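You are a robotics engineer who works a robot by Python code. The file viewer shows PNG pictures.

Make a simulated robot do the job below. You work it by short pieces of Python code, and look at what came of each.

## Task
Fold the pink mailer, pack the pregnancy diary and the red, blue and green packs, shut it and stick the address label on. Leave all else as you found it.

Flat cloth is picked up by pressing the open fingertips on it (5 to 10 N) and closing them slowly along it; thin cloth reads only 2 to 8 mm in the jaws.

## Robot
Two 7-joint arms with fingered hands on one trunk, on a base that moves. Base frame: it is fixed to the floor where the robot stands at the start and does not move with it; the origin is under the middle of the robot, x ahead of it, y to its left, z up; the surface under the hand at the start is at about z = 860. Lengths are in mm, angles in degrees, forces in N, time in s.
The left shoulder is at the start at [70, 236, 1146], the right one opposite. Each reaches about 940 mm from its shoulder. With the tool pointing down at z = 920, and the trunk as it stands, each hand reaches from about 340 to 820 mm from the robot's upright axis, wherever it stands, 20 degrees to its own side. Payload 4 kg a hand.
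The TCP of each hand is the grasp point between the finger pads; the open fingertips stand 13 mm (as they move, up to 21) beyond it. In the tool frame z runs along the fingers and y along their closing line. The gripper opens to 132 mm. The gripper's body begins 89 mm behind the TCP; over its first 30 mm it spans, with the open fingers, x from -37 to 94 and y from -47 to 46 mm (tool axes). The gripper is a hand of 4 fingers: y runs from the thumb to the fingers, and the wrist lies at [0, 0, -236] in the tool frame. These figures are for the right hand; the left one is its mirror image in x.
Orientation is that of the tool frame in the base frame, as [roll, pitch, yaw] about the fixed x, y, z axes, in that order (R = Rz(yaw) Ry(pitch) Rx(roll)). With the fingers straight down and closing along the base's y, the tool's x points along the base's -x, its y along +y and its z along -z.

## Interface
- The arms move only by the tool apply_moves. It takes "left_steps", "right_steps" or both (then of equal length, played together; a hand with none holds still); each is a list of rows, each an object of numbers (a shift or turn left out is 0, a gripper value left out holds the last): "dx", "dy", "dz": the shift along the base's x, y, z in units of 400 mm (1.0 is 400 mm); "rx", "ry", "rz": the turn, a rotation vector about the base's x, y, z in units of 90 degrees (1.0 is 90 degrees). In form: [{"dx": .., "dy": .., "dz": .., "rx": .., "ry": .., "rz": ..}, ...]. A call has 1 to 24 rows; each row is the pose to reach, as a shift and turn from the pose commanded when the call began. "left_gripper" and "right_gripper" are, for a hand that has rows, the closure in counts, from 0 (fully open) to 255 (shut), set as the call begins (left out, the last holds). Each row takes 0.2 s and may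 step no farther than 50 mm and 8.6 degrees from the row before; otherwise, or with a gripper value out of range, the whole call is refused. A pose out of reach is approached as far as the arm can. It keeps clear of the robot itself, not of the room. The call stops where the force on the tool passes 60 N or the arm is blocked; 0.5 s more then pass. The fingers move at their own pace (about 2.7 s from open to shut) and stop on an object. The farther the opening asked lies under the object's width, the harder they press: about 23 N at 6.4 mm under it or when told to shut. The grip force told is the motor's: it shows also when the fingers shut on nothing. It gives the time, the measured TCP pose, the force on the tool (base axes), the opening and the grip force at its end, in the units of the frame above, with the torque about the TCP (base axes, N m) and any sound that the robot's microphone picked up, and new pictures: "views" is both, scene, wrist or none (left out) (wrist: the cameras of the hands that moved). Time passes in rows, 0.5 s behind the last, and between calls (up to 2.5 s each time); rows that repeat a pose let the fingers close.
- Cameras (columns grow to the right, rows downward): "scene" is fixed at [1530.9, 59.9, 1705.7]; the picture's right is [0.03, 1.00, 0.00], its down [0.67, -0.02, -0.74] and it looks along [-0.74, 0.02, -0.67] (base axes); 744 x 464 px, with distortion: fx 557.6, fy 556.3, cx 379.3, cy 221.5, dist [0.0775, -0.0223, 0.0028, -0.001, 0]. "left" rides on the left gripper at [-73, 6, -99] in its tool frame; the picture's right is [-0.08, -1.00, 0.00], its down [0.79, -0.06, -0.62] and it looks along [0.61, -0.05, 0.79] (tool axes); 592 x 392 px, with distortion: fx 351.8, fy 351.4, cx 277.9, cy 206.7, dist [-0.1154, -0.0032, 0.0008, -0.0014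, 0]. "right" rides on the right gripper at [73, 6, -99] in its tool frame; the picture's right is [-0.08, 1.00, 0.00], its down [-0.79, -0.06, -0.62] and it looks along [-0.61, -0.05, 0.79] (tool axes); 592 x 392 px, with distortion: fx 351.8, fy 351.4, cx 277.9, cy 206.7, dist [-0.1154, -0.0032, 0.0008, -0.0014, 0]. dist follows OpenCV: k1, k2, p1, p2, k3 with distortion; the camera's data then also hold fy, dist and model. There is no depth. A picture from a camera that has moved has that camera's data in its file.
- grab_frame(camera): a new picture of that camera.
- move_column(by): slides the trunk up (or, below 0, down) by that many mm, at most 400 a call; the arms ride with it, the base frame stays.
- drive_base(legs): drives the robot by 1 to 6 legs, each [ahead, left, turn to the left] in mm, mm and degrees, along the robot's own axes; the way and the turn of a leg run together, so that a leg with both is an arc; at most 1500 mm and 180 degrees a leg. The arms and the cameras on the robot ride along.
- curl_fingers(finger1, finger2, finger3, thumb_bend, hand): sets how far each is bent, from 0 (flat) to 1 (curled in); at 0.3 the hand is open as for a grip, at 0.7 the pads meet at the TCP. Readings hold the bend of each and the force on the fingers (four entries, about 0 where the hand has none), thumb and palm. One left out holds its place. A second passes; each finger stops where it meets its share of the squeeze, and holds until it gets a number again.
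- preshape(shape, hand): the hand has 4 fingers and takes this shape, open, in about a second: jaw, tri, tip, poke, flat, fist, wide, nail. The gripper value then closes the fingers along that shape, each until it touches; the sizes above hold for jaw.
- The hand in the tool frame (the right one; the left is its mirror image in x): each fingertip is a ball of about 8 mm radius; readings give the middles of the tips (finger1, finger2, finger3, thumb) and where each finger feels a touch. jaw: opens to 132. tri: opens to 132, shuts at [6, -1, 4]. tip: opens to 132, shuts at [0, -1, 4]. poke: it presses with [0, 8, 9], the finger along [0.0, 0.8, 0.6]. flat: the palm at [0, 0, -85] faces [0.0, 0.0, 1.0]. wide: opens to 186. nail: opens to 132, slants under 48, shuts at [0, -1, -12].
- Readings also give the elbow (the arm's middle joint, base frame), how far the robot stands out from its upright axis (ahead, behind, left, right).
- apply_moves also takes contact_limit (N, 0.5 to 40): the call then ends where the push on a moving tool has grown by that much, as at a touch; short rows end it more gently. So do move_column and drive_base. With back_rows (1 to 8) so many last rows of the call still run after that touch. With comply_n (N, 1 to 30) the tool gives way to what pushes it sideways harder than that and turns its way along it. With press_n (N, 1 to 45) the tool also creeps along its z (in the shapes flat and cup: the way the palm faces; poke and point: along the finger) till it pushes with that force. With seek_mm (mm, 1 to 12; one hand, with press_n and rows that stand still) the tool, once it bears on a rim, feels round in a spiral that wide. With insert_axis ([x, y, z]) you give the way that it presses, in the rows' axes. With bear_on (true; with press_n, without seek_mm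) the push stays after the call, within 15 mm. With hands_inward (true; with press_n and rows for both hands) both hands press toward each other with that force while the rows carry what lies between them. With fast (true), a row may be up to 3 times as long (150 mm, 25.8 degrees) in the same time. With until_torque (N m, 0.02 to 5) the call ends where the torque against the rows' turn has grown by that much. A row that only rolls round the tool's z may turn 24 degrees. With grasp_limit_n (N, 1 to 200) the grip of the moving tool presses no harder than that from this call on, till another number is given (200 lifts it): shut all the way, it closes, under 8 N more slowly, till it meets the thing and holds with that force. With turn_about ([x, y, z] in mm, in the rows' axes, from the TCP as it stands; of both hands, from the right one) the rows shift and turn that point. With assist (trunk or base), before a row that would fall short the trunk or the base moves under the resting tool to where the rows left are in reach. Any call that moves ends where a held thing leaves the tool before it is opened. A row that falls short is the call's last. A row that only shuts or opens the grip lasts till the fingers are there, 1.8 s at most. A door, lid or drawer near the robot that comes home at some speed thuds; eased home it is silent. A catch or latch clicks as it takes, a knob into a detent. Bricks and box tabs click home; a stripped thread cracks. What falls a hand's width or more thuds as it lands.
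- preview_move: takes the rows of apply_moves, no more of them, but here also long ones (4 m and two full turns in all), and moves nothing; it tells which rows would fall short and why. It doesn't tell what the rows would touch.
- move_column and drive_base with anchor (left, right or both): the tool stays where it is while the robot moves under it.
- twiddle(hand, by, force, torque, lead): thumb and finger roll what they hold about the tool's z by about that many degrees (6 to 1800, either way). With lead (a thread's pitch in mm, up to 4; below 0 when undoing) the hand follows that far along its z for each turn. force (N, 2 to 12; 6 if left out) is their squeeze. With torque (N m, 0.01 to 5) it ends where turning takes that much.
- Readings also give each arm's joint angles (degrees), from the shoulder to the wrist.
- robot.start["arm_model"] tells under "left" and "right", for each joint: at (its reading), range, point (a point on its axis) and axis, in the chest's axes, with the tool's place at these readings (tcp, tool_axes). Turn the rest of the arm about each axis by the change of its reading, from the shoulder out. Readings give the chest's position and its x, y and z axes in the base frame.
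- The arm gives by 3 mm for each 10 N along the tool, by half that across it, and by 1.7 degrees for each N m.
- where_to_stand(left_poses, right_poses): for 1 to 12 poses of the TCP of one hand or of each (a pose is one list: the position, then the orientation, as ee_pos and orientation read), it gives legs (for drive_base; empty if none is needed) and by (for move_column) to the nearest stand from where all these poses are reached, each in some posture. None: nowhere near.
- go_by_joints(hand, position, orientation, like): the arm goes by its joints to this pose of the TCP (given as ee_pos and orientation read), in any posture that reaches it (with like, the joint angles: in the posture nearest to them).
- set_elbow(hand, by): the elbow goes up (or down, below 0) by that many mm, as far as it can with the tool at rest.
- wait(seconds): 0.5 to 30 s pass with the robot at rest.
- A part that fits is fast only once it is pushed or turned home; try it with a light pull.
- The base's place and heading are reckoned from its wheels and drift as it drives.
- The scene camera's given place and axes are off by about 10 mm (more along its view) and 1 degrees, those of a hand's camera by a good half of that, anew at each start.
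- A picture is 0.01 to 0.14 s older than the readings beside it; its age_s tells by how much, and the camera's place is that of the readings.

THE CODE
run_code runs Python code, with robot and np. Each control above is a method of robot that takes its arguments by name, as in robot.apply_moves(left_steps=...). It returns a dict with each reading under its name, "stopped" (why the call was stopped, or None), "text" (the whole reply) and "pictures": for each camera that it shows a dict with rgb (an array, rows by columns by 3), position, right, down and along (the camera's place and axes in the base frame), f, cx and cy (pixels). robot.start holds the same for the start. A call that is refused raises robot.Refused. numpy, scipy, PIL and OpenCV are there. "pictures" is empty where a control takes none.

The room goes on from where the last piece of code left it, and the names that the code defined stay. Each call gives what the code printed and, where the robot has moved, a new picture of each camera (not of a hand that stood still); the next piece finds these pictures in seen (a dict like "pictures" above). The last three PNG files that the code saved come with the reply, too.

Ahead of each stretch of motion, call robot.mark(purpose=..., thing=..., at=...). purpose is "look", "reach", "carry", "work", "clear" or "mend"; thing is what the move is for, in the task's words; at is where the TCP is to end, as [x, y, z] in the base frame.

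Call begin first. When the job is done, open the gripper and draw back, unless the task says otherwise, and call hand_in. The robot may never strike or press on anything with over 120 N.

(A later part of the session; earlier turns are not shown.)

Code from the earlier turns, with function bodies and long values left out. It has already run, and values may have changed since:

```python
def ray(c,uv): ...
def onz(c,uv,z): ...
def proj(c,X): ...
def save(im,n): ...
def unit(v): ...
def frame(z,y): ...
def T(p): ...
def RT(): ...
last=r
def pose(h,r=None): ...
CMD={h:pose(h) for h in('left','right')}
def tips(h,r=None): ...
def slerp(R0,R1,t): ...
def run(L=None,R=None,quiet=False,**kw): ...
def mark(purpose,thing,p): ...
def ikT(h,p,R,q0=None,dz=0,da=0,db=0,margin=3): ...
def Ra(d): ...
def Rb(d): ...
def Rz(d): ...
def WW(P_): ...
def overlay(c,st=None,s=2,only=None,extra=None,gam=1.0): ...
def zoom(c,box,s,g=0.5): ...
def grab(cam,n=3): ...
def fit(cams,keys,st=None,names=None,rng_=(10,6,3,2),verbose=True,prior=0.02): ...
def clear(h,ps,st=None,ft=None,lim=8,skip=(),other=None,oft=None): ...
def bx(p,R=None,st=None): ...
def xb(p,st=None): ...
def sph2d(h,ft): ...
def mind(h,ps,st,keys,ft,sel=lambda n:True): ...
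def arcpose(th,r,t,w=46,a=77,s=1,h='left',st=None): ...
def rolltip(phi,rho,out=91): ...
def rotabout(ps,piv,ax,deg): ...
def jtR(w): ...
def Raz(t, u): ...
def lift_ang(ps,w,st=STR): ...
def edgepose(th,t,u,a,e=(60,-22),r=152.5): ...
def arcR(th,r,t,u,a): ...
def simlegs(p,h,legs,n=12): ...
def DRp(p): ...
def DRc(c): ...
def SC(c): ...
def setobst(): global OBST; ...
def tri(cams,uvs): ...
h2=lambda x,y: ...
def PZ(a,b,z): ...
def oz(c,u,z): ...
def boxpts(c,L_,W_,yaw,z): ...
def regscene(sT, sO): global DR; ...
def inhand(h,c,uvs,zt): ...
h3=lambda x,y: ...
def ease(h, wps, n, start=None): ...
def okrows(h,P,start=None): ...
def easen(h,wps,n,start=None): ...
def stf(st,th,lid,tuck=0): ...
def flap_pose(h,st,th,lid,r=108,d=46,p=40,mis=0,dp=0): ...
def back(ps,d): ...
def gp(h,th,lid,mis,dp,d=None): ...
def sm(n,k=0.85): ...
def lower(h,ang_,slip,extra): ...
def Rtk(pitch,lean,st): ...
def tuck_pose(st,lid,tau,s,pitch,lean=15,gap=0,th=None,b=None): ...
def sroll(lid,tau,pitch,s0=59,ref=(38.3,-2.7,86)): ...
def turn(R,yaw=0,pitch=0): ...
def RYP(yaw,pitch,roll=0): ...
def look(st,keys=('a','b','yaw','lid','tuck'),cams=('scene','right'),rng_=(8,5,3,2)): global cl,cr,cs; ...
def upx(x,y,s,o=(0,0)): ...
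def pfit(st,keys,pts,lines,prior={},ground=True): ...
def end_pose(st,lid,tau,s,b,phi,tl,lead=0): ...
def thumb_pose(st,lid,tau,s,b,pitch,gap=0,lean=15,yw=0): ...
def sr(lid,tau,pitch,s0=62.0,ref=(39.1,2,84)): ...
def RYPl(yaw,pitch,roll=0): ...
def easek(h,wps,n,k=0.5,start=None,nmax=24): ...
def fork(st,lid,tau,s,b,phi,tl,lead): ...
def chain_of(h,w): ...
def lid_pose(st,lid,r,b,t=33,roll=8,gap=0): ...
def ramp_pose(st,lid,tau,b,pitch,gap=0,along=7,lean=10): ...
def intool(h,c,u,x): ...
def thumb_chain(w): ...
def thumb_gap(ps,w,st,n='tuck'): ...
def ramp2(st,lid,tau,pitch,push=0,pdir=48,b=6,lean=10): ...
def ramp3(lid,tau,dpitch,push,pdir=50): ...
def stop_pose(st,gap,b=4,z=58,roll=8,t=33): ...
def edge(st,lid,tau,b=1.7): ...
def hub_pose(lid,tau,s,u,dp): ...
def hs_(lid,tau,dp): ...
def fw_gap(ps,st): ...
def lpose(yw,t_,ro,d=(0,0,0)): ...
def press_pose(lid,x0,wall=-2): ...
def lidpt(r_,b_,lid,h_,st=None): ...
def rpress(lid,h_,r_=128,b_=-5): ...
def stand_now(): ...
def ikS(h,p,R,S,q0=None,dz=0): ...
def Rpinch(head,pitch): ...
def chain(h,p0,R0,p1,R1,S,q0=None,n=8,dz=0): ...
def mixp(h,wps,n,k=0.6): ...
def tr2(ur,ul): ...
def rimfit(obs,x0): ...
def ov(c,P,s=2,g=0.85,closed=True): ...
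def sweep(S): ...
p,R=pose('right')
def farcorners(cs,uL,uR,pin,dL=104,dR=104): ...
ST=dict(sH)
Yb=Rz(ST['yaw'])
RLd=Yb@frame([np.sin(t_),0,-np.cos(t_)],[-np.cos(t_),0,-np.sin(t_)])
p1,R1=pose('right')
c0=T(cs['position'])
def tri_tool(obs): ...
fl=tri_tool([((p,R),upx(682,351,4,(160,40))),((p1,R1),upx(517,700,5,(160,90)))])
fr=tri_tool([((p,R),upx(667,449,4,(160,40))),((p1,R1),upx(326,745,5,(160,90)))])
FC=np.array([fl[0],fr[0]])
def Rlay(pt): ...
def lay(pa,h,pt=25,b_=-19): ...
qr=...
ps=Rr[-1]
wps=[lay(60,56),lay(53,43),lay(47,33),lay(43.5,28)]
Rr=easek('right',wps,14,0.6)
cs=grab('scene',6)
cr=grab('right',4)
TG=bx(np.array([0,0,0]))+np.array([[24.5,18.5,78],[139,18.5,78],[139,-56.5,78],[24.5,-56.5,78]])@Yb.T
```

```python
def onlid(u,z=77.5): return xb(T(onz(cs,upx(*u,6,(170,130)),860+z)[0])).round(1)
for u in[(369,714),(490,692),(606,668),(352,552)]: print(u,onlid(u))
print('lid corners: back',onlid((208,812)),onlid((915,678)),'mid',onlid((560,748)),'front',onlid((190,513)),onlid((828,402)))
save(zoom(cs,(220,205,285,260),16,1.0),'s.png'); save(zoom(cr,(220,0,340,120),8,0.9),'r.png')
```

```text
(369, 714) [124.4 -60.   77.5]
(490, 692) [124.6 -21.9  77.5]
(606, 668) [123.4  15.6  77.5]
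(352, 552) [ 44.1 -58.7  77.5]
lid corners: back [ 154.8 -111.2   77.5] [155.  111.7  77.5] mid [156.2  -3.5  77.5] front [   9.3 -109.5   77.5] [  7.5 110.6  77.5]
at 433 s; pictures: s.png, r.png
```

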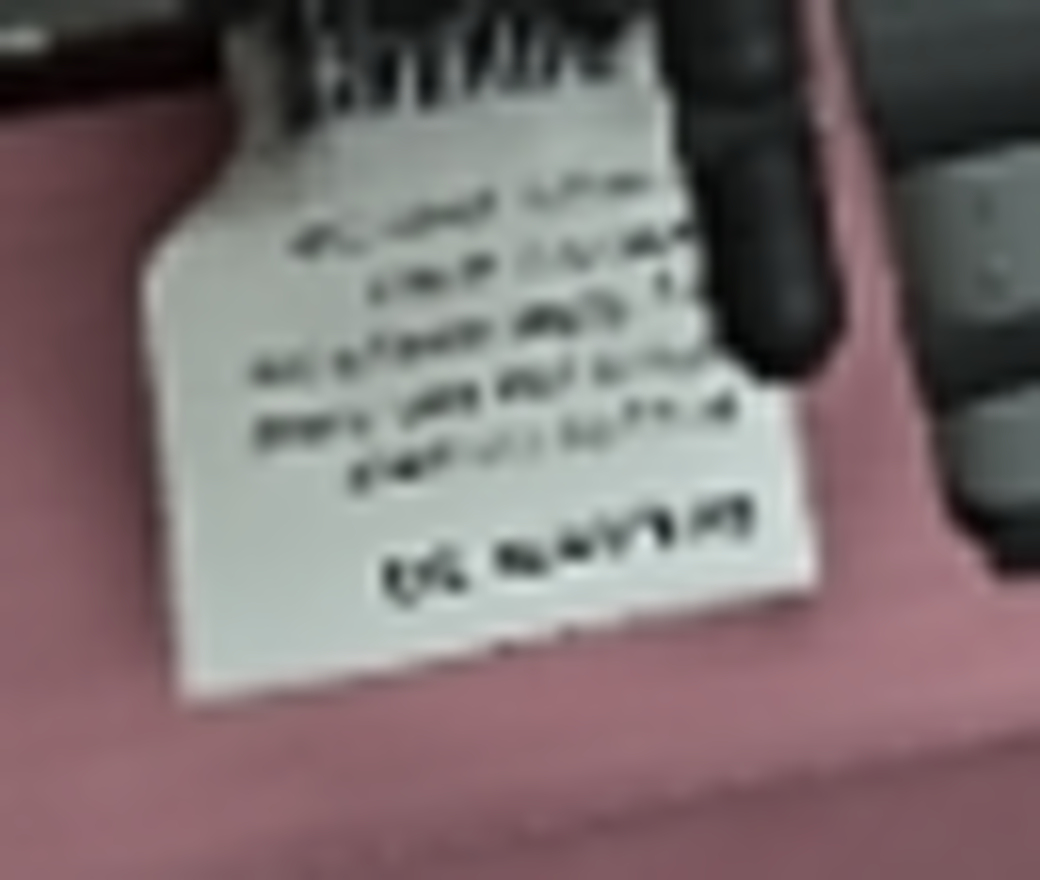

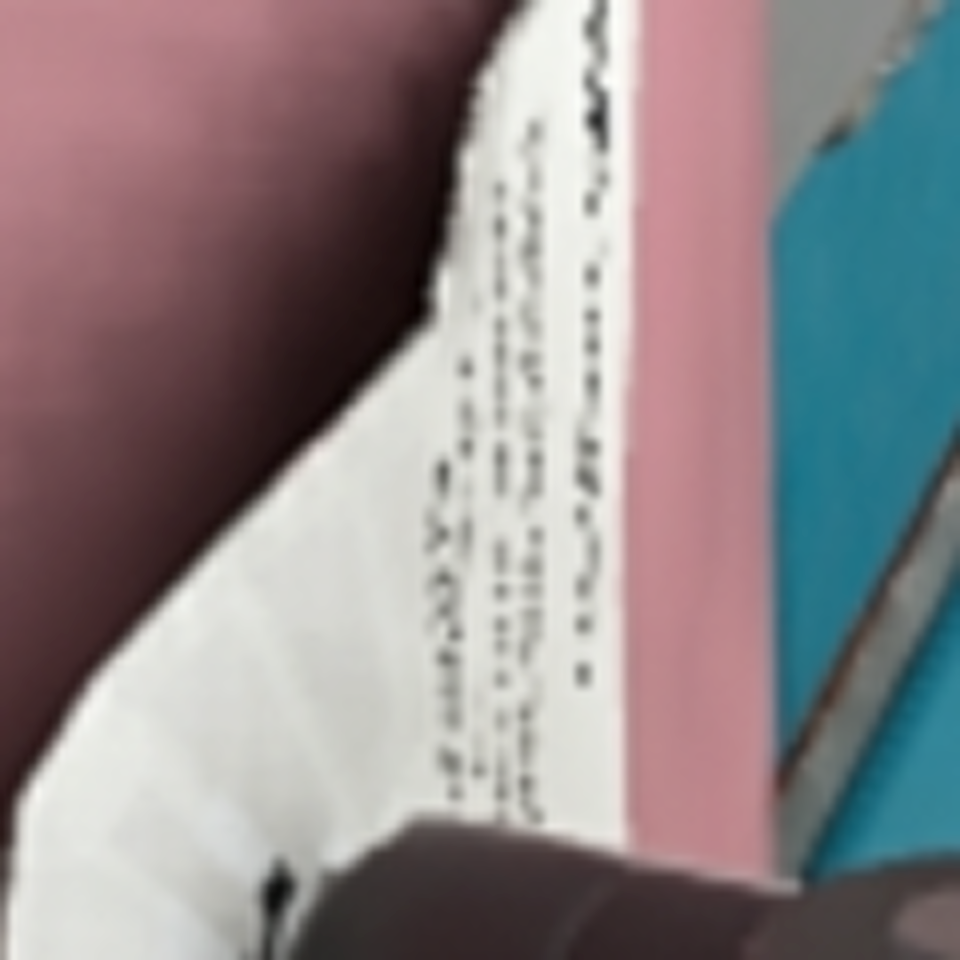

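```python
FL=np.array(last['left_fingertips']); print(FL)
# level the three left fingertips
def Ldab(pa,h,roll=0,b_=-19,zl_=77.5):
    R_=Yb@Ra(roll)@Yb.T@RLd; return bx([pa,b_,zl_+8.6+h])-R_@FL[:3].mean(0),R_
zz=(FL[:3]@(Yb.T@RLd).T); print(zz.round(1)); sl=np.polyfit(zz[:,1],zz[:,2],1)[0]; rollL=-np.degrees(np.arctan(sl)); print(rollL)
ps=Ldab(126,12,rollL); print(xb(ps[0]+FL@ps[1].T).round(1).tolist())
Rr=easek('right',[lay(56.5,29.5,b_=-17)],5,0.6)
L=easek('left',[(Ldab(145,40,rollL,b_=5)[0],RLd),ps],11,0.8); ql=None
for x_ in L[::3]+L[-1:]:
    ql,e,_,_=ikT('left',*x_,q0=ql); print(np.round(ql).astype(int).tolist(),clear('left',x_,ST,ft=FL,lim=20,other=Rr[-1]))
print(clear('left',Ldab(126,0,rollL),ST,ft=FL,lim=20,other=Rr[-1]))
```

```text
[[-22.4  37.6   4.5]
 [  0.3  38.2   4.4]
 [ 22.3  38.9   5.3]
 [  0.  -40.5   3.1]]
[[-32.2  22.4 -20. ]
 [-32.8  -0.3 -20.1]
 [-33.  -22.3 -21.2]]
-1.6266536033771815
[[126.5, 3.5, 97.9], [125.9, -19.2, 98.4], [125.6, -41.2, 97.9], [196.7, -17.9, 132.8]]
[107, 2, -126, 52, -61, 12, -21] 
[106, 0, -126, 52, -61, 11, -20] 
[104, -3, -125, 52, -60, 8, -16] other/f1:17.8 other/f2:18.2 other/f3:19.8
[102, -3, -124, 53, -59, 6, -14] other/f1:1.5 other/f2:4.0 other/f3:12.2 lid/f1.tip:13.7 lid/f3.tip:13.7 lid/f2.tip:14.2 lid/f1:17.1 lid/f3:17.5 lid/f2:17.6
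[102, -3, -124, 54, -59, 6, -14] other/f1:0.5 other/f2:3.1 other/f3:11.3 lid/f1.tip:12.4 lid/f3.tip:12.4 lid/f2.tip:12.9 lid/f1:15.8 lid/f3:16.2 lid/f2:16.3
other/f1:-0.4 lid/f1.tip:0.4 lid/f3.tip:0.4 lid/f2.tip:0.9 other/f2:2.0 lid/f1:3.8 lid/f3:4.2 lid/f2:4.3 other/f3:10.5
at 433 s; pictures: none, as the robot has not moved
```

```python
for tl in(18,15,12):
    t_=np.radians(tl); RLd=Yb@frame([np.sin(t_),0,-np.cos(t_)],[-np.cos(t_),0,-np.sin(t_)])
    ps=Ldab(127,0,-1.5); ql,e,_,_=ikT('left',*ps); print(tl,np.round(ql).astype(int).tolist(),round(e,1),clear('left',ps,ST,ft=FL,lim=20,other=Rr[-1],oft=jtR(14),skip=('lid',)))
```

```text
18 [98, -9, -128, 38, -61, 19, -21] 0.1 other/f1:-1.6 other/f2:2.8 other/f3:8.3
15 [96, -13, -132, 27, -62, 28, -25] 0.1 other/f1:0.9 other/f2:5.2 other/f3:10.6
12 [94, -17, -144, 21, -58, 42, -22] 1.2 other/f1:3.3 other/f2:7.6 other/f3:12.9
at 433 s; pictures: none, as the robot has not moved
```

```python
t_=np.radians(20); RLd=Yb@frame([np.sin(t_),0,-np.cos(t_)],[-np.cos(t_),0,-np.sin(t_)]); rollL=-1.5
ps=Ldab(131,12,rollL)
L=easek('left',[(Ldab(150,40,rollL,b_=5)[0],slerp(CMD['left'][1],ps[1],0.6)),ps],11,0.8)
print(clear('left',ps,ST,ft=FL,lim=20,other=Rr[-1],skip=('lid',)),np.round(ikT('left',*ps)[0]))
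mark('carry','address label: to its place on the lid',Rr[-1][0])
r=run(L=L,R=Rr)
cs=grab('scene',6); cr=grab('right',4); cl=grab('left',4)
save(ov(cr,TG),'r.png'); save(ov(cl,TG),'l.png'); save(ov(cs,TG,s=6,g=1.0)[130*6:300*6,170*6:350*6],'s.png'); print(xb(pose('right')[0]),xb(tips('left')).round(1).tolist())
```

```text
other/f1:9.1 other/f2:11.6 other/f3:19.4 [ 100.   -7. -126.   41.  -61.   16.  -20.]
t=436.1 stopped: None {'right_touch': [None, [-0.4, 0.8, 4.0], None, [-0.5, 1.1, 3.5]], "left joints allow a turn about the tool's z of": [170.0, -360.0], "right joints allow a turn about the tool's z of": [190.0, -220.0]}
  L p [266.6 -27.3 117.2] z [0.34, -0.08, -0.94] y [-0.93, 0.13, -0.35] F [-1.1  0.3  0.2] w 59.8 g 0.0 ff [0.0, 0.0, 0.0, 0.1, 0.0, 0.0] q [100, -7, -126, 42, -61, 15, -20]
  R p [154.5  -7.5 110.2] z [0.83, -0.38, -0.41] y [0.42, -0.07, 0.91] F [ 0.  -0.2  0.8] w 0.0 g 10.2 ff [0.0, 5.8, 0.2, 0.0, 6.1, 0.1] q [72, 17, -96, 100, -43, -83, 132]
[ 52.4 -16.3 110.2] [[132.4, 3.3, 99.4], [131.9, -19.4, 99.9], [131.5, -41.5, 99.4], [205.3, -18.3, 128.3]]
at 436 s; pictures: scene, right, left, r.png, l.png, s.png
```

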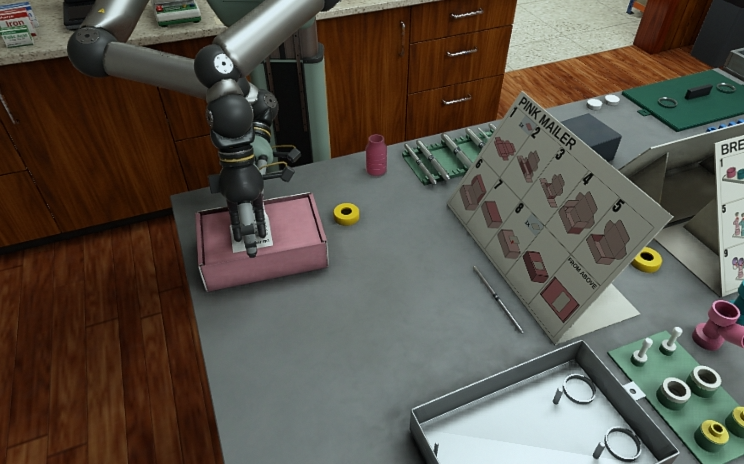

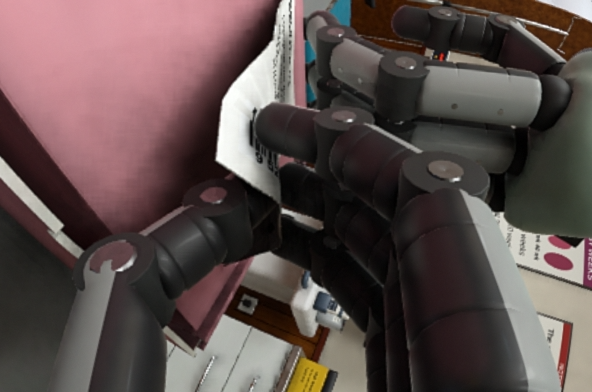

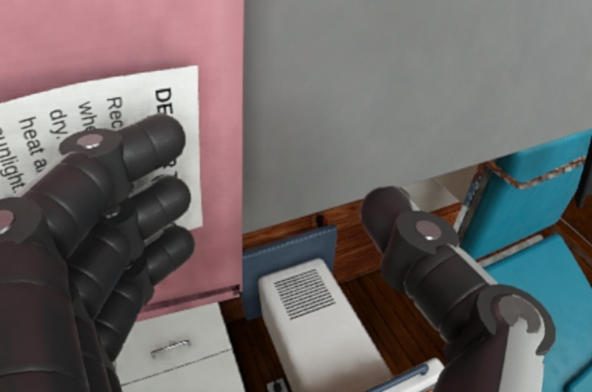

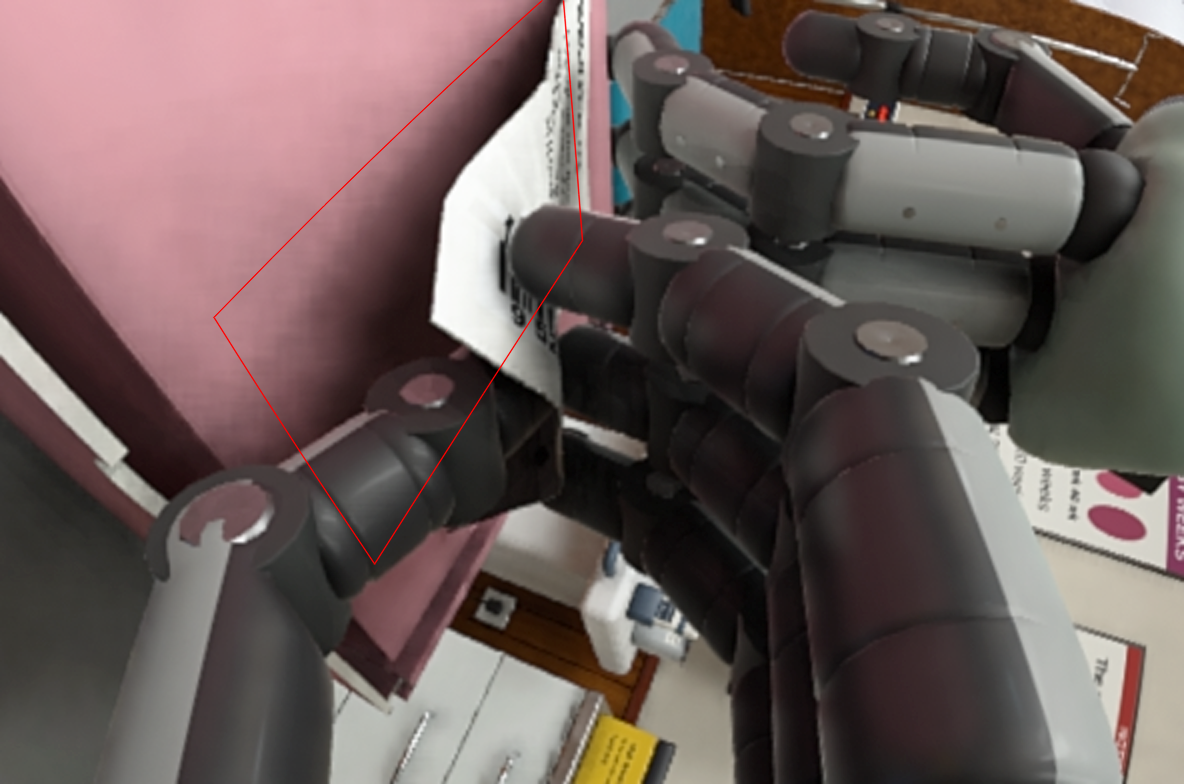

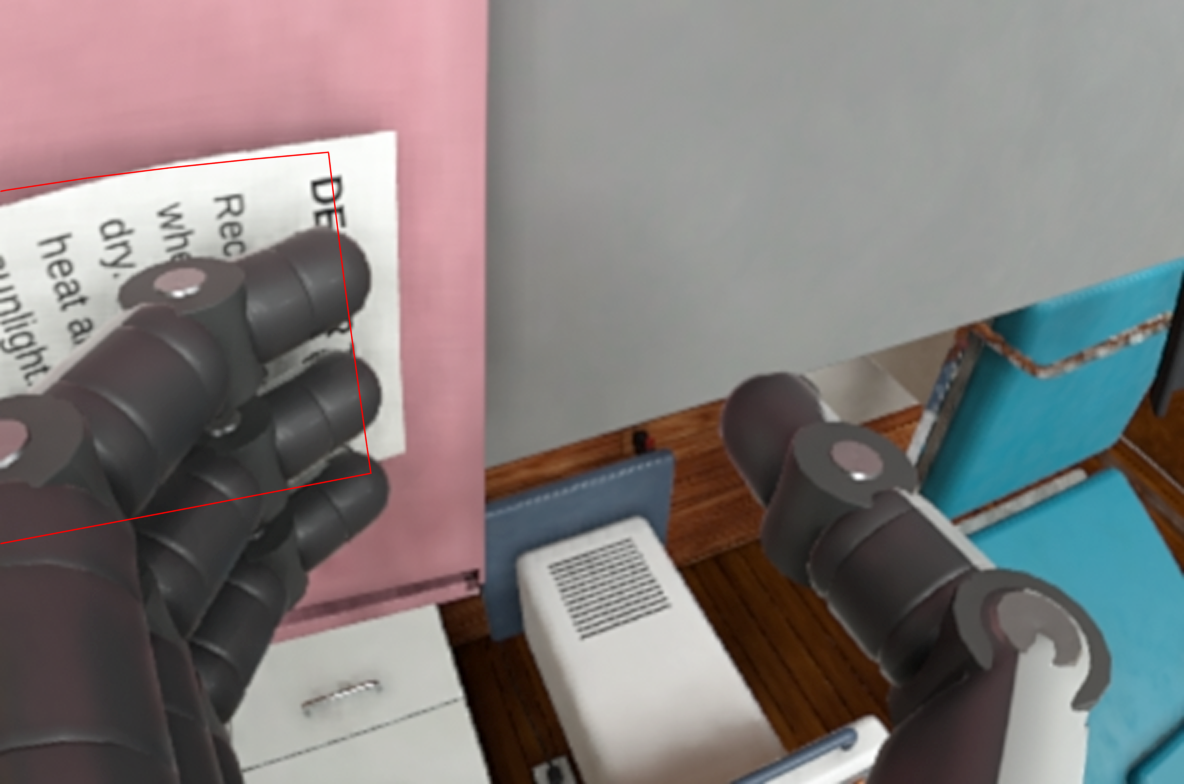

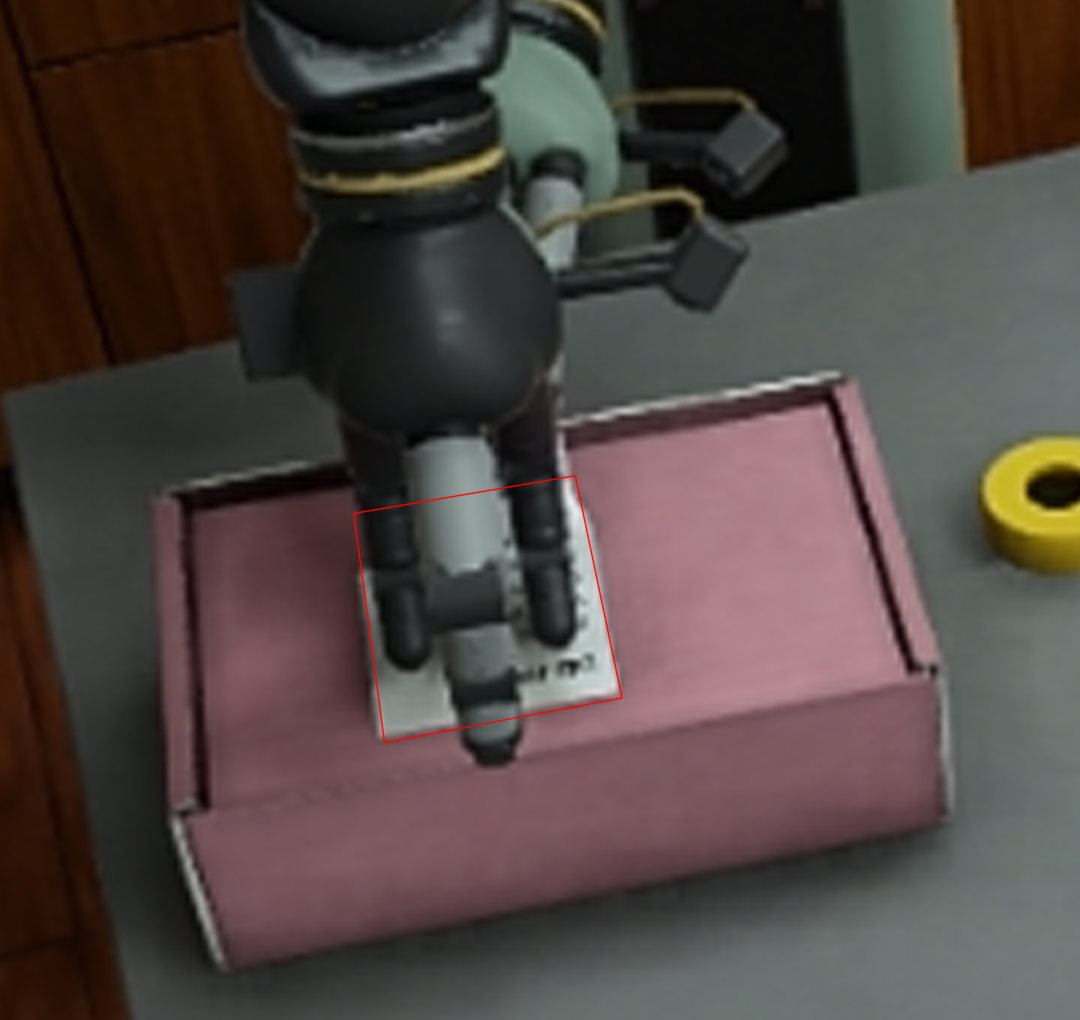

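```python
for z in(77.5,80):
    print(z,'label',xb(oz(cl,(396,131),z)).round(1),xb(oz(cl,(405,453),z)).round(1),xb(oz(cl,(240,150),z)).round(1),'lid back',xb(oz(cl,(487,20),z)).round(1),xb(oz(cl,(486,300),z)).round(1),xb(oz(cl,(484,575),z)).round(1))
uv=proj(cl,WW(tips('left')))*2+0.5; print(uv.round(0).tolist())
print('scene',onlid((379,738)),onlid((618,694)))
print('tips px',((proj(cs,WW(tips('left')))-[170,130]+0.5)*6).round(0).tolist())
```

```text
77.5 label [150.7  21.   77.5] [147.4 -52.8  77.5] [125.   20.   77.5] lid back [166.5  38.7  77.5] [166.8 -14.8  77.5] [ 166.4 -105.9   77.5]
80 label [150.3  21.8  80. ] [147.2 -50.4  80. ] [125.2  20.8  80. ] lid back [165.7  39.1  80. ] [166.2 -13.2  80. ] [ 165.7 -102.5   80. ]
[[310.0, 298.0], [327.0, 414.0], [341.0, 499.0], [776.0, 436.0]]
scene [136.2 -57.9  77.5] [136.6  17.6  77.5]
tips px [[563.0, 646.0], [491.0, 657.0], [420.0, 670.0], [509.0, 752.0]]
at 436 s; pictures: none, as the robot has not moved
```

```python
sS=dict(ST); s0=dict(ST); q_=bx([9,4,0]); s0['a'],s0['b']=q_[0],q_[1]
sH=fit([cr,cl],['a','b','yaw'],s0,names=['front','lid','topR','outR'],rng_=(8,5,3))
sH2=fit([cr,cl],['a','b','yaw','z'],sH,names=['front','lid','topR','outR'],rng_=(5,3))
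save(overlay(cr,sH,s=2,gam=0.85,only=['front','lid','topL','topR']),'r.png'); save(overlay(cl,sH,s=2,gam=0.85,only=['front','lid','topL','topR']),'l.png')
```

```text
{'a': 116.4, 'b': 20.1, 'yaw': -8.7} n 102 med 0.49
{'a': 116.4, 'b': 21.7, 'yaw': -8.7, 'z': 3.3} n 100 med 0.25
at 436 s; pictures: r.png, l.png
```

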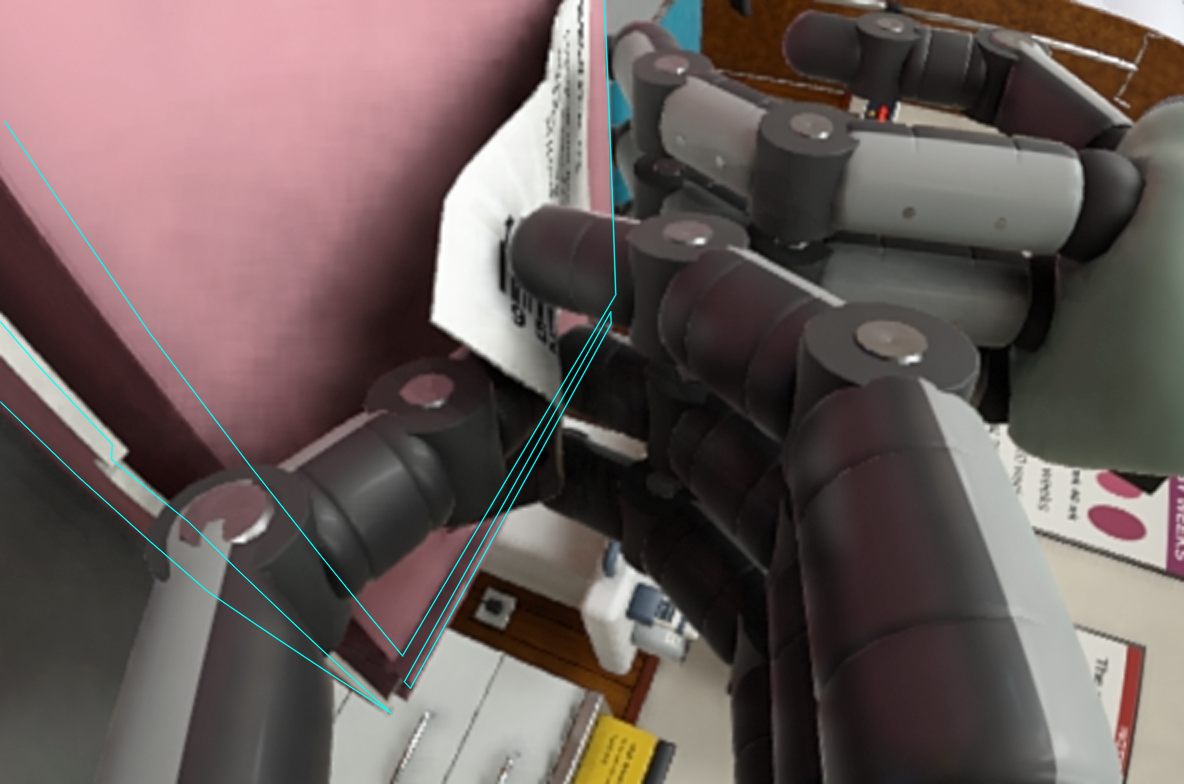

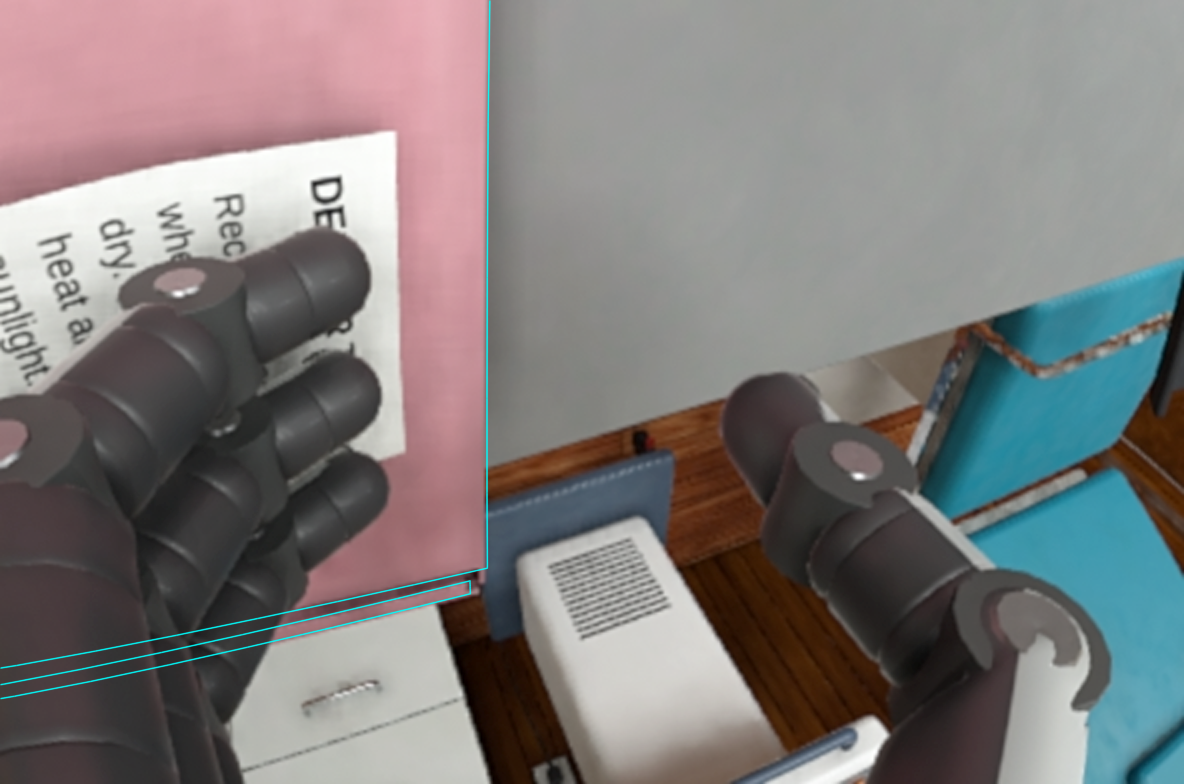

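```python
regscene(ST,sH); ST=dict(sH,b=20.8); STL=dict(ST); Yb=Rz(ST['yaw'])
TG=bx(np.array([0,0,0]))+np.array([[24,17,78],[138.5,17,78],[138.5,-58,78],[24,-58,78]])@Yb.T
print(xb(oz(cl,(396,131),78)).round(1),xb(oz(cl,(405,453),78)).round(1),xb(tips('left')).round(1).tolist())
ps=Ldab(127,3,rollL,b_=-20.5,zl_=78); print(np.round(ikT('left',*ps)[0]))
mark('work','address label: press its far end on',ps[0]-[0,0,4])
r=run(L=easek('left',[ps],3,0.5))
r=run(L=[ps]*4,press_n=8,bear_on=True)
cs=grab('scene',4); cr=grab('right',4); cl=grab('left',4)
save(ov(cr,TG),'r.png'); save(ov(cl,TG),'l.png'); print(xb(tips('left')).round(1).tolist())
```

```text
[140.3  15.   78. ] [136.8 -58.6  78. ] [[122.0, -2.9, 99.4], [121.4, -25.6, 99.9], [121.0, -47.7, 99.4], [194.8, -24.8, 128.3]]
[  98.   -8. -127.   39.  -60.   17.  -22.]
t=437.0 stopped: None {'right_touch': [None, [-0.7, 0.9, 4.3], None, [-0.6, 0.4, 4.6]], "left joints allow a turn about the tool's z of": [160.0, -230.0]}
  L p [271.8 -24.  107.3] z [0.34, -0.08, -0.94] y [-0.93, 0.14, -0.35] F [ 0.6 -0.7  0.3] w 59.8 g 0.0 ff [0.1, 0.0, 0.1, 0.1, 0.0, 0.1] q [99, -7, -127, 40, -60, 16, -21]
  R p [154.5  -7.5 110.2] z [0.83, -0.38, -0.41] y [0.42, -0.07, 0.91] F [-0.2  0.8  0.3] w 0.0 g 10.0 ff [0.0, 5.7, 0.2, 0.1, 6.2, 0.0] q [72, 17, -96, 100, -43, -83, 132]
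t=438.3 stopped: None {'left_mean force': [-0.21, -0.08, 3.51], 'left_still pressing with': 8, 'left_touch': [[-24.7, 37.5, 14.0], [-2.1, 36.7, 14.6], [18.3, 38.0, 13.5], None], 'right_mean force': [0.42, 0.25, -0.05], 'right_touch': [None, [0.0, 0.8, 4.0], None, [-0.2, -0.3, 4.2]], "left joints allow a turn about the tool's z of": [160.0, -360.0]}
  L p [275.1 -24.9 102.1] z [0.33, -0.08, -0.94] y [-0.93, 0.14, -0.34] F [-0.4  0.4  6. ] w 59.3 g 0.0 ff [3.5, 1.5, 0.9, 0.0, 0.0, 0.0] q [98, -9, -128, 36, -60, 18, -22]
  R p [154.4  -7.7 110.3] z [0.83, -0.38, -0.41] y [0.42, -0.07, 0.91] F [ 0.6  0.3 -1. ] w 0.0 g 10.0 ff [0.0, 5.5, 0.1, 0.0, 6.4, 0.0] q [72, 17, -96, 100, -43, -83, 132]
[[129.9, 1.2, 84.3], [130.6, -21.4, 84.9], [129.0, -43.9, 84.4], [202.9, -21.2, 113.0]]
at 438 s; pictures: scene, left, r.png, l.png
```

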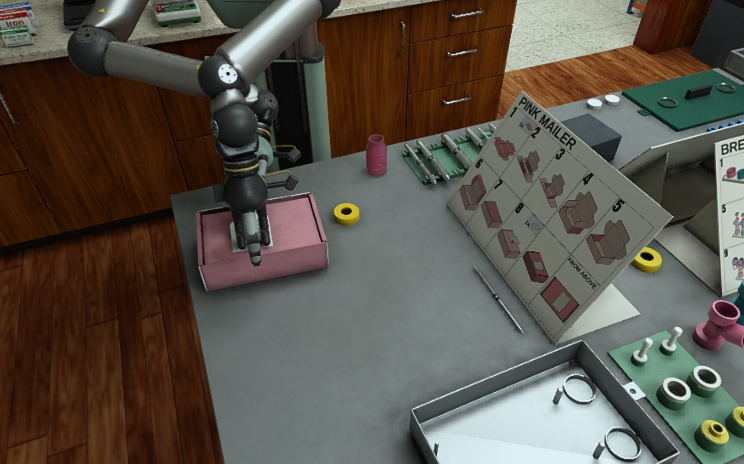

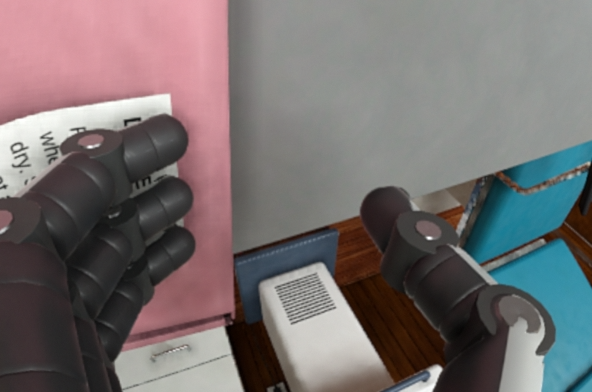

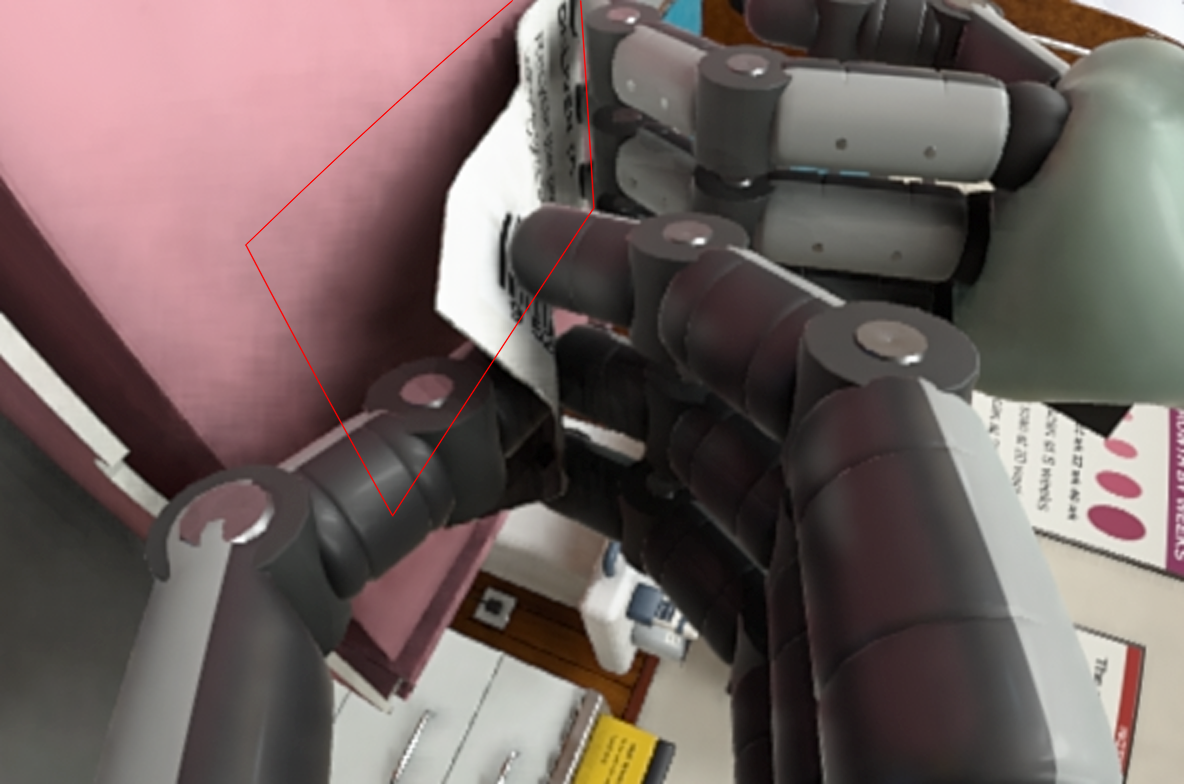

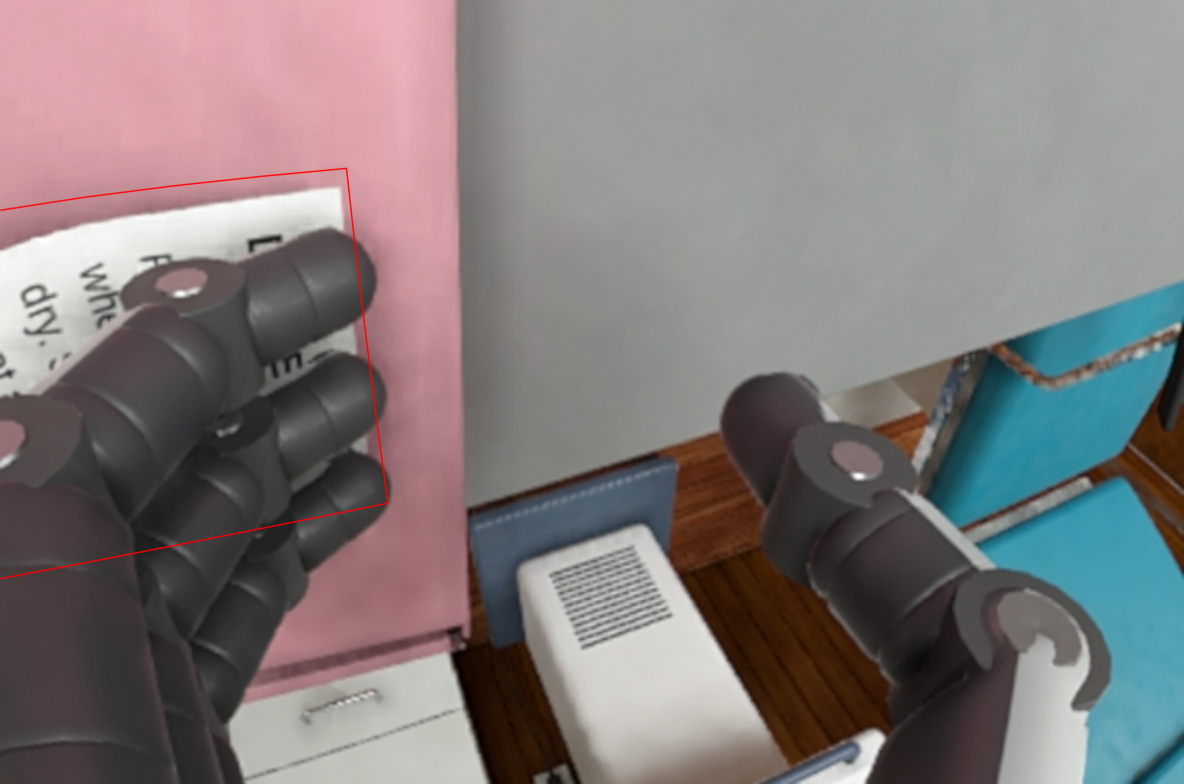

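```python
p0,R0=CMD['right']
mark('clear','address label',p0+Yb@np.array([-58,0,14]))
r=run(R=[(p0+[0,0,2.5],R0)],right_gripper=234,quiet=True)
print(last['right_grip_width'],last['right_finger forces'],last['right_ft_force'])
if last['right_grip_width']<8:
    r=run(R=[(p0+[0,0,3],R0)]*2,quiet=True); print(last['right_grip_width'])
Rr=easek('right',[(p0+Yb@np.array([-25,2,5]),R0),(p0+Yb@np.array([-58,0,14]),R0)],8,0.7)
r=run(R=Rr)
cs=grab('scene',4); cr=grab('right',4); cl=grab('left',4)
save(ov(cr,TG),'r.png'); save(ov(cl,TG),'l.png'); save(ov(cs,TG,s=6,g=1.0)[130*6:300*6,170*6:350*6],'s.png')
```

```text
0.0 [0.0, 0.0, 0.1, 0.0, 2.3, 0.0] [1.2, 0.1, -0.4]
20.0
t=443.3 stopped: None {'left_still pressing with': 8, 'left_touch': [[-21.0, 38.0, 14.7], [-3.9, 39.1, 14.3], None, None], 'right_touch': [None, None, None, [-0.2, -8.2, 3.2]], "right joints allow a turn about the tool's z of": [130.0, -320.0]}
  L p [276.9 -22.8 102.2] z [0.33, -0.07, -0.94] y [-0.93, 0.14, -0.34] F [ 0.  -0.4  7.4] w 60.1 g 0.0 ff [6.2, 2.5, 0.1, 0.0, 0.0, 0.0] q [98, -9, -128, 35, -60, 19, -23]
  R p [ 96.6   2.  122.2] z [0.83, -0.38, -0.41] y [0.42, -0.07, 0.91] F [-0.2 -0.6  0. ] w 14.5 g 0.0 ff [0.0, 0.0, 0.0, 0.0, 0.4, 0.0] q [62, 21, -85, 112, -48, -94, 128]
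at 443 s; pictures: scene, right, r.png, l.png, s.png
```

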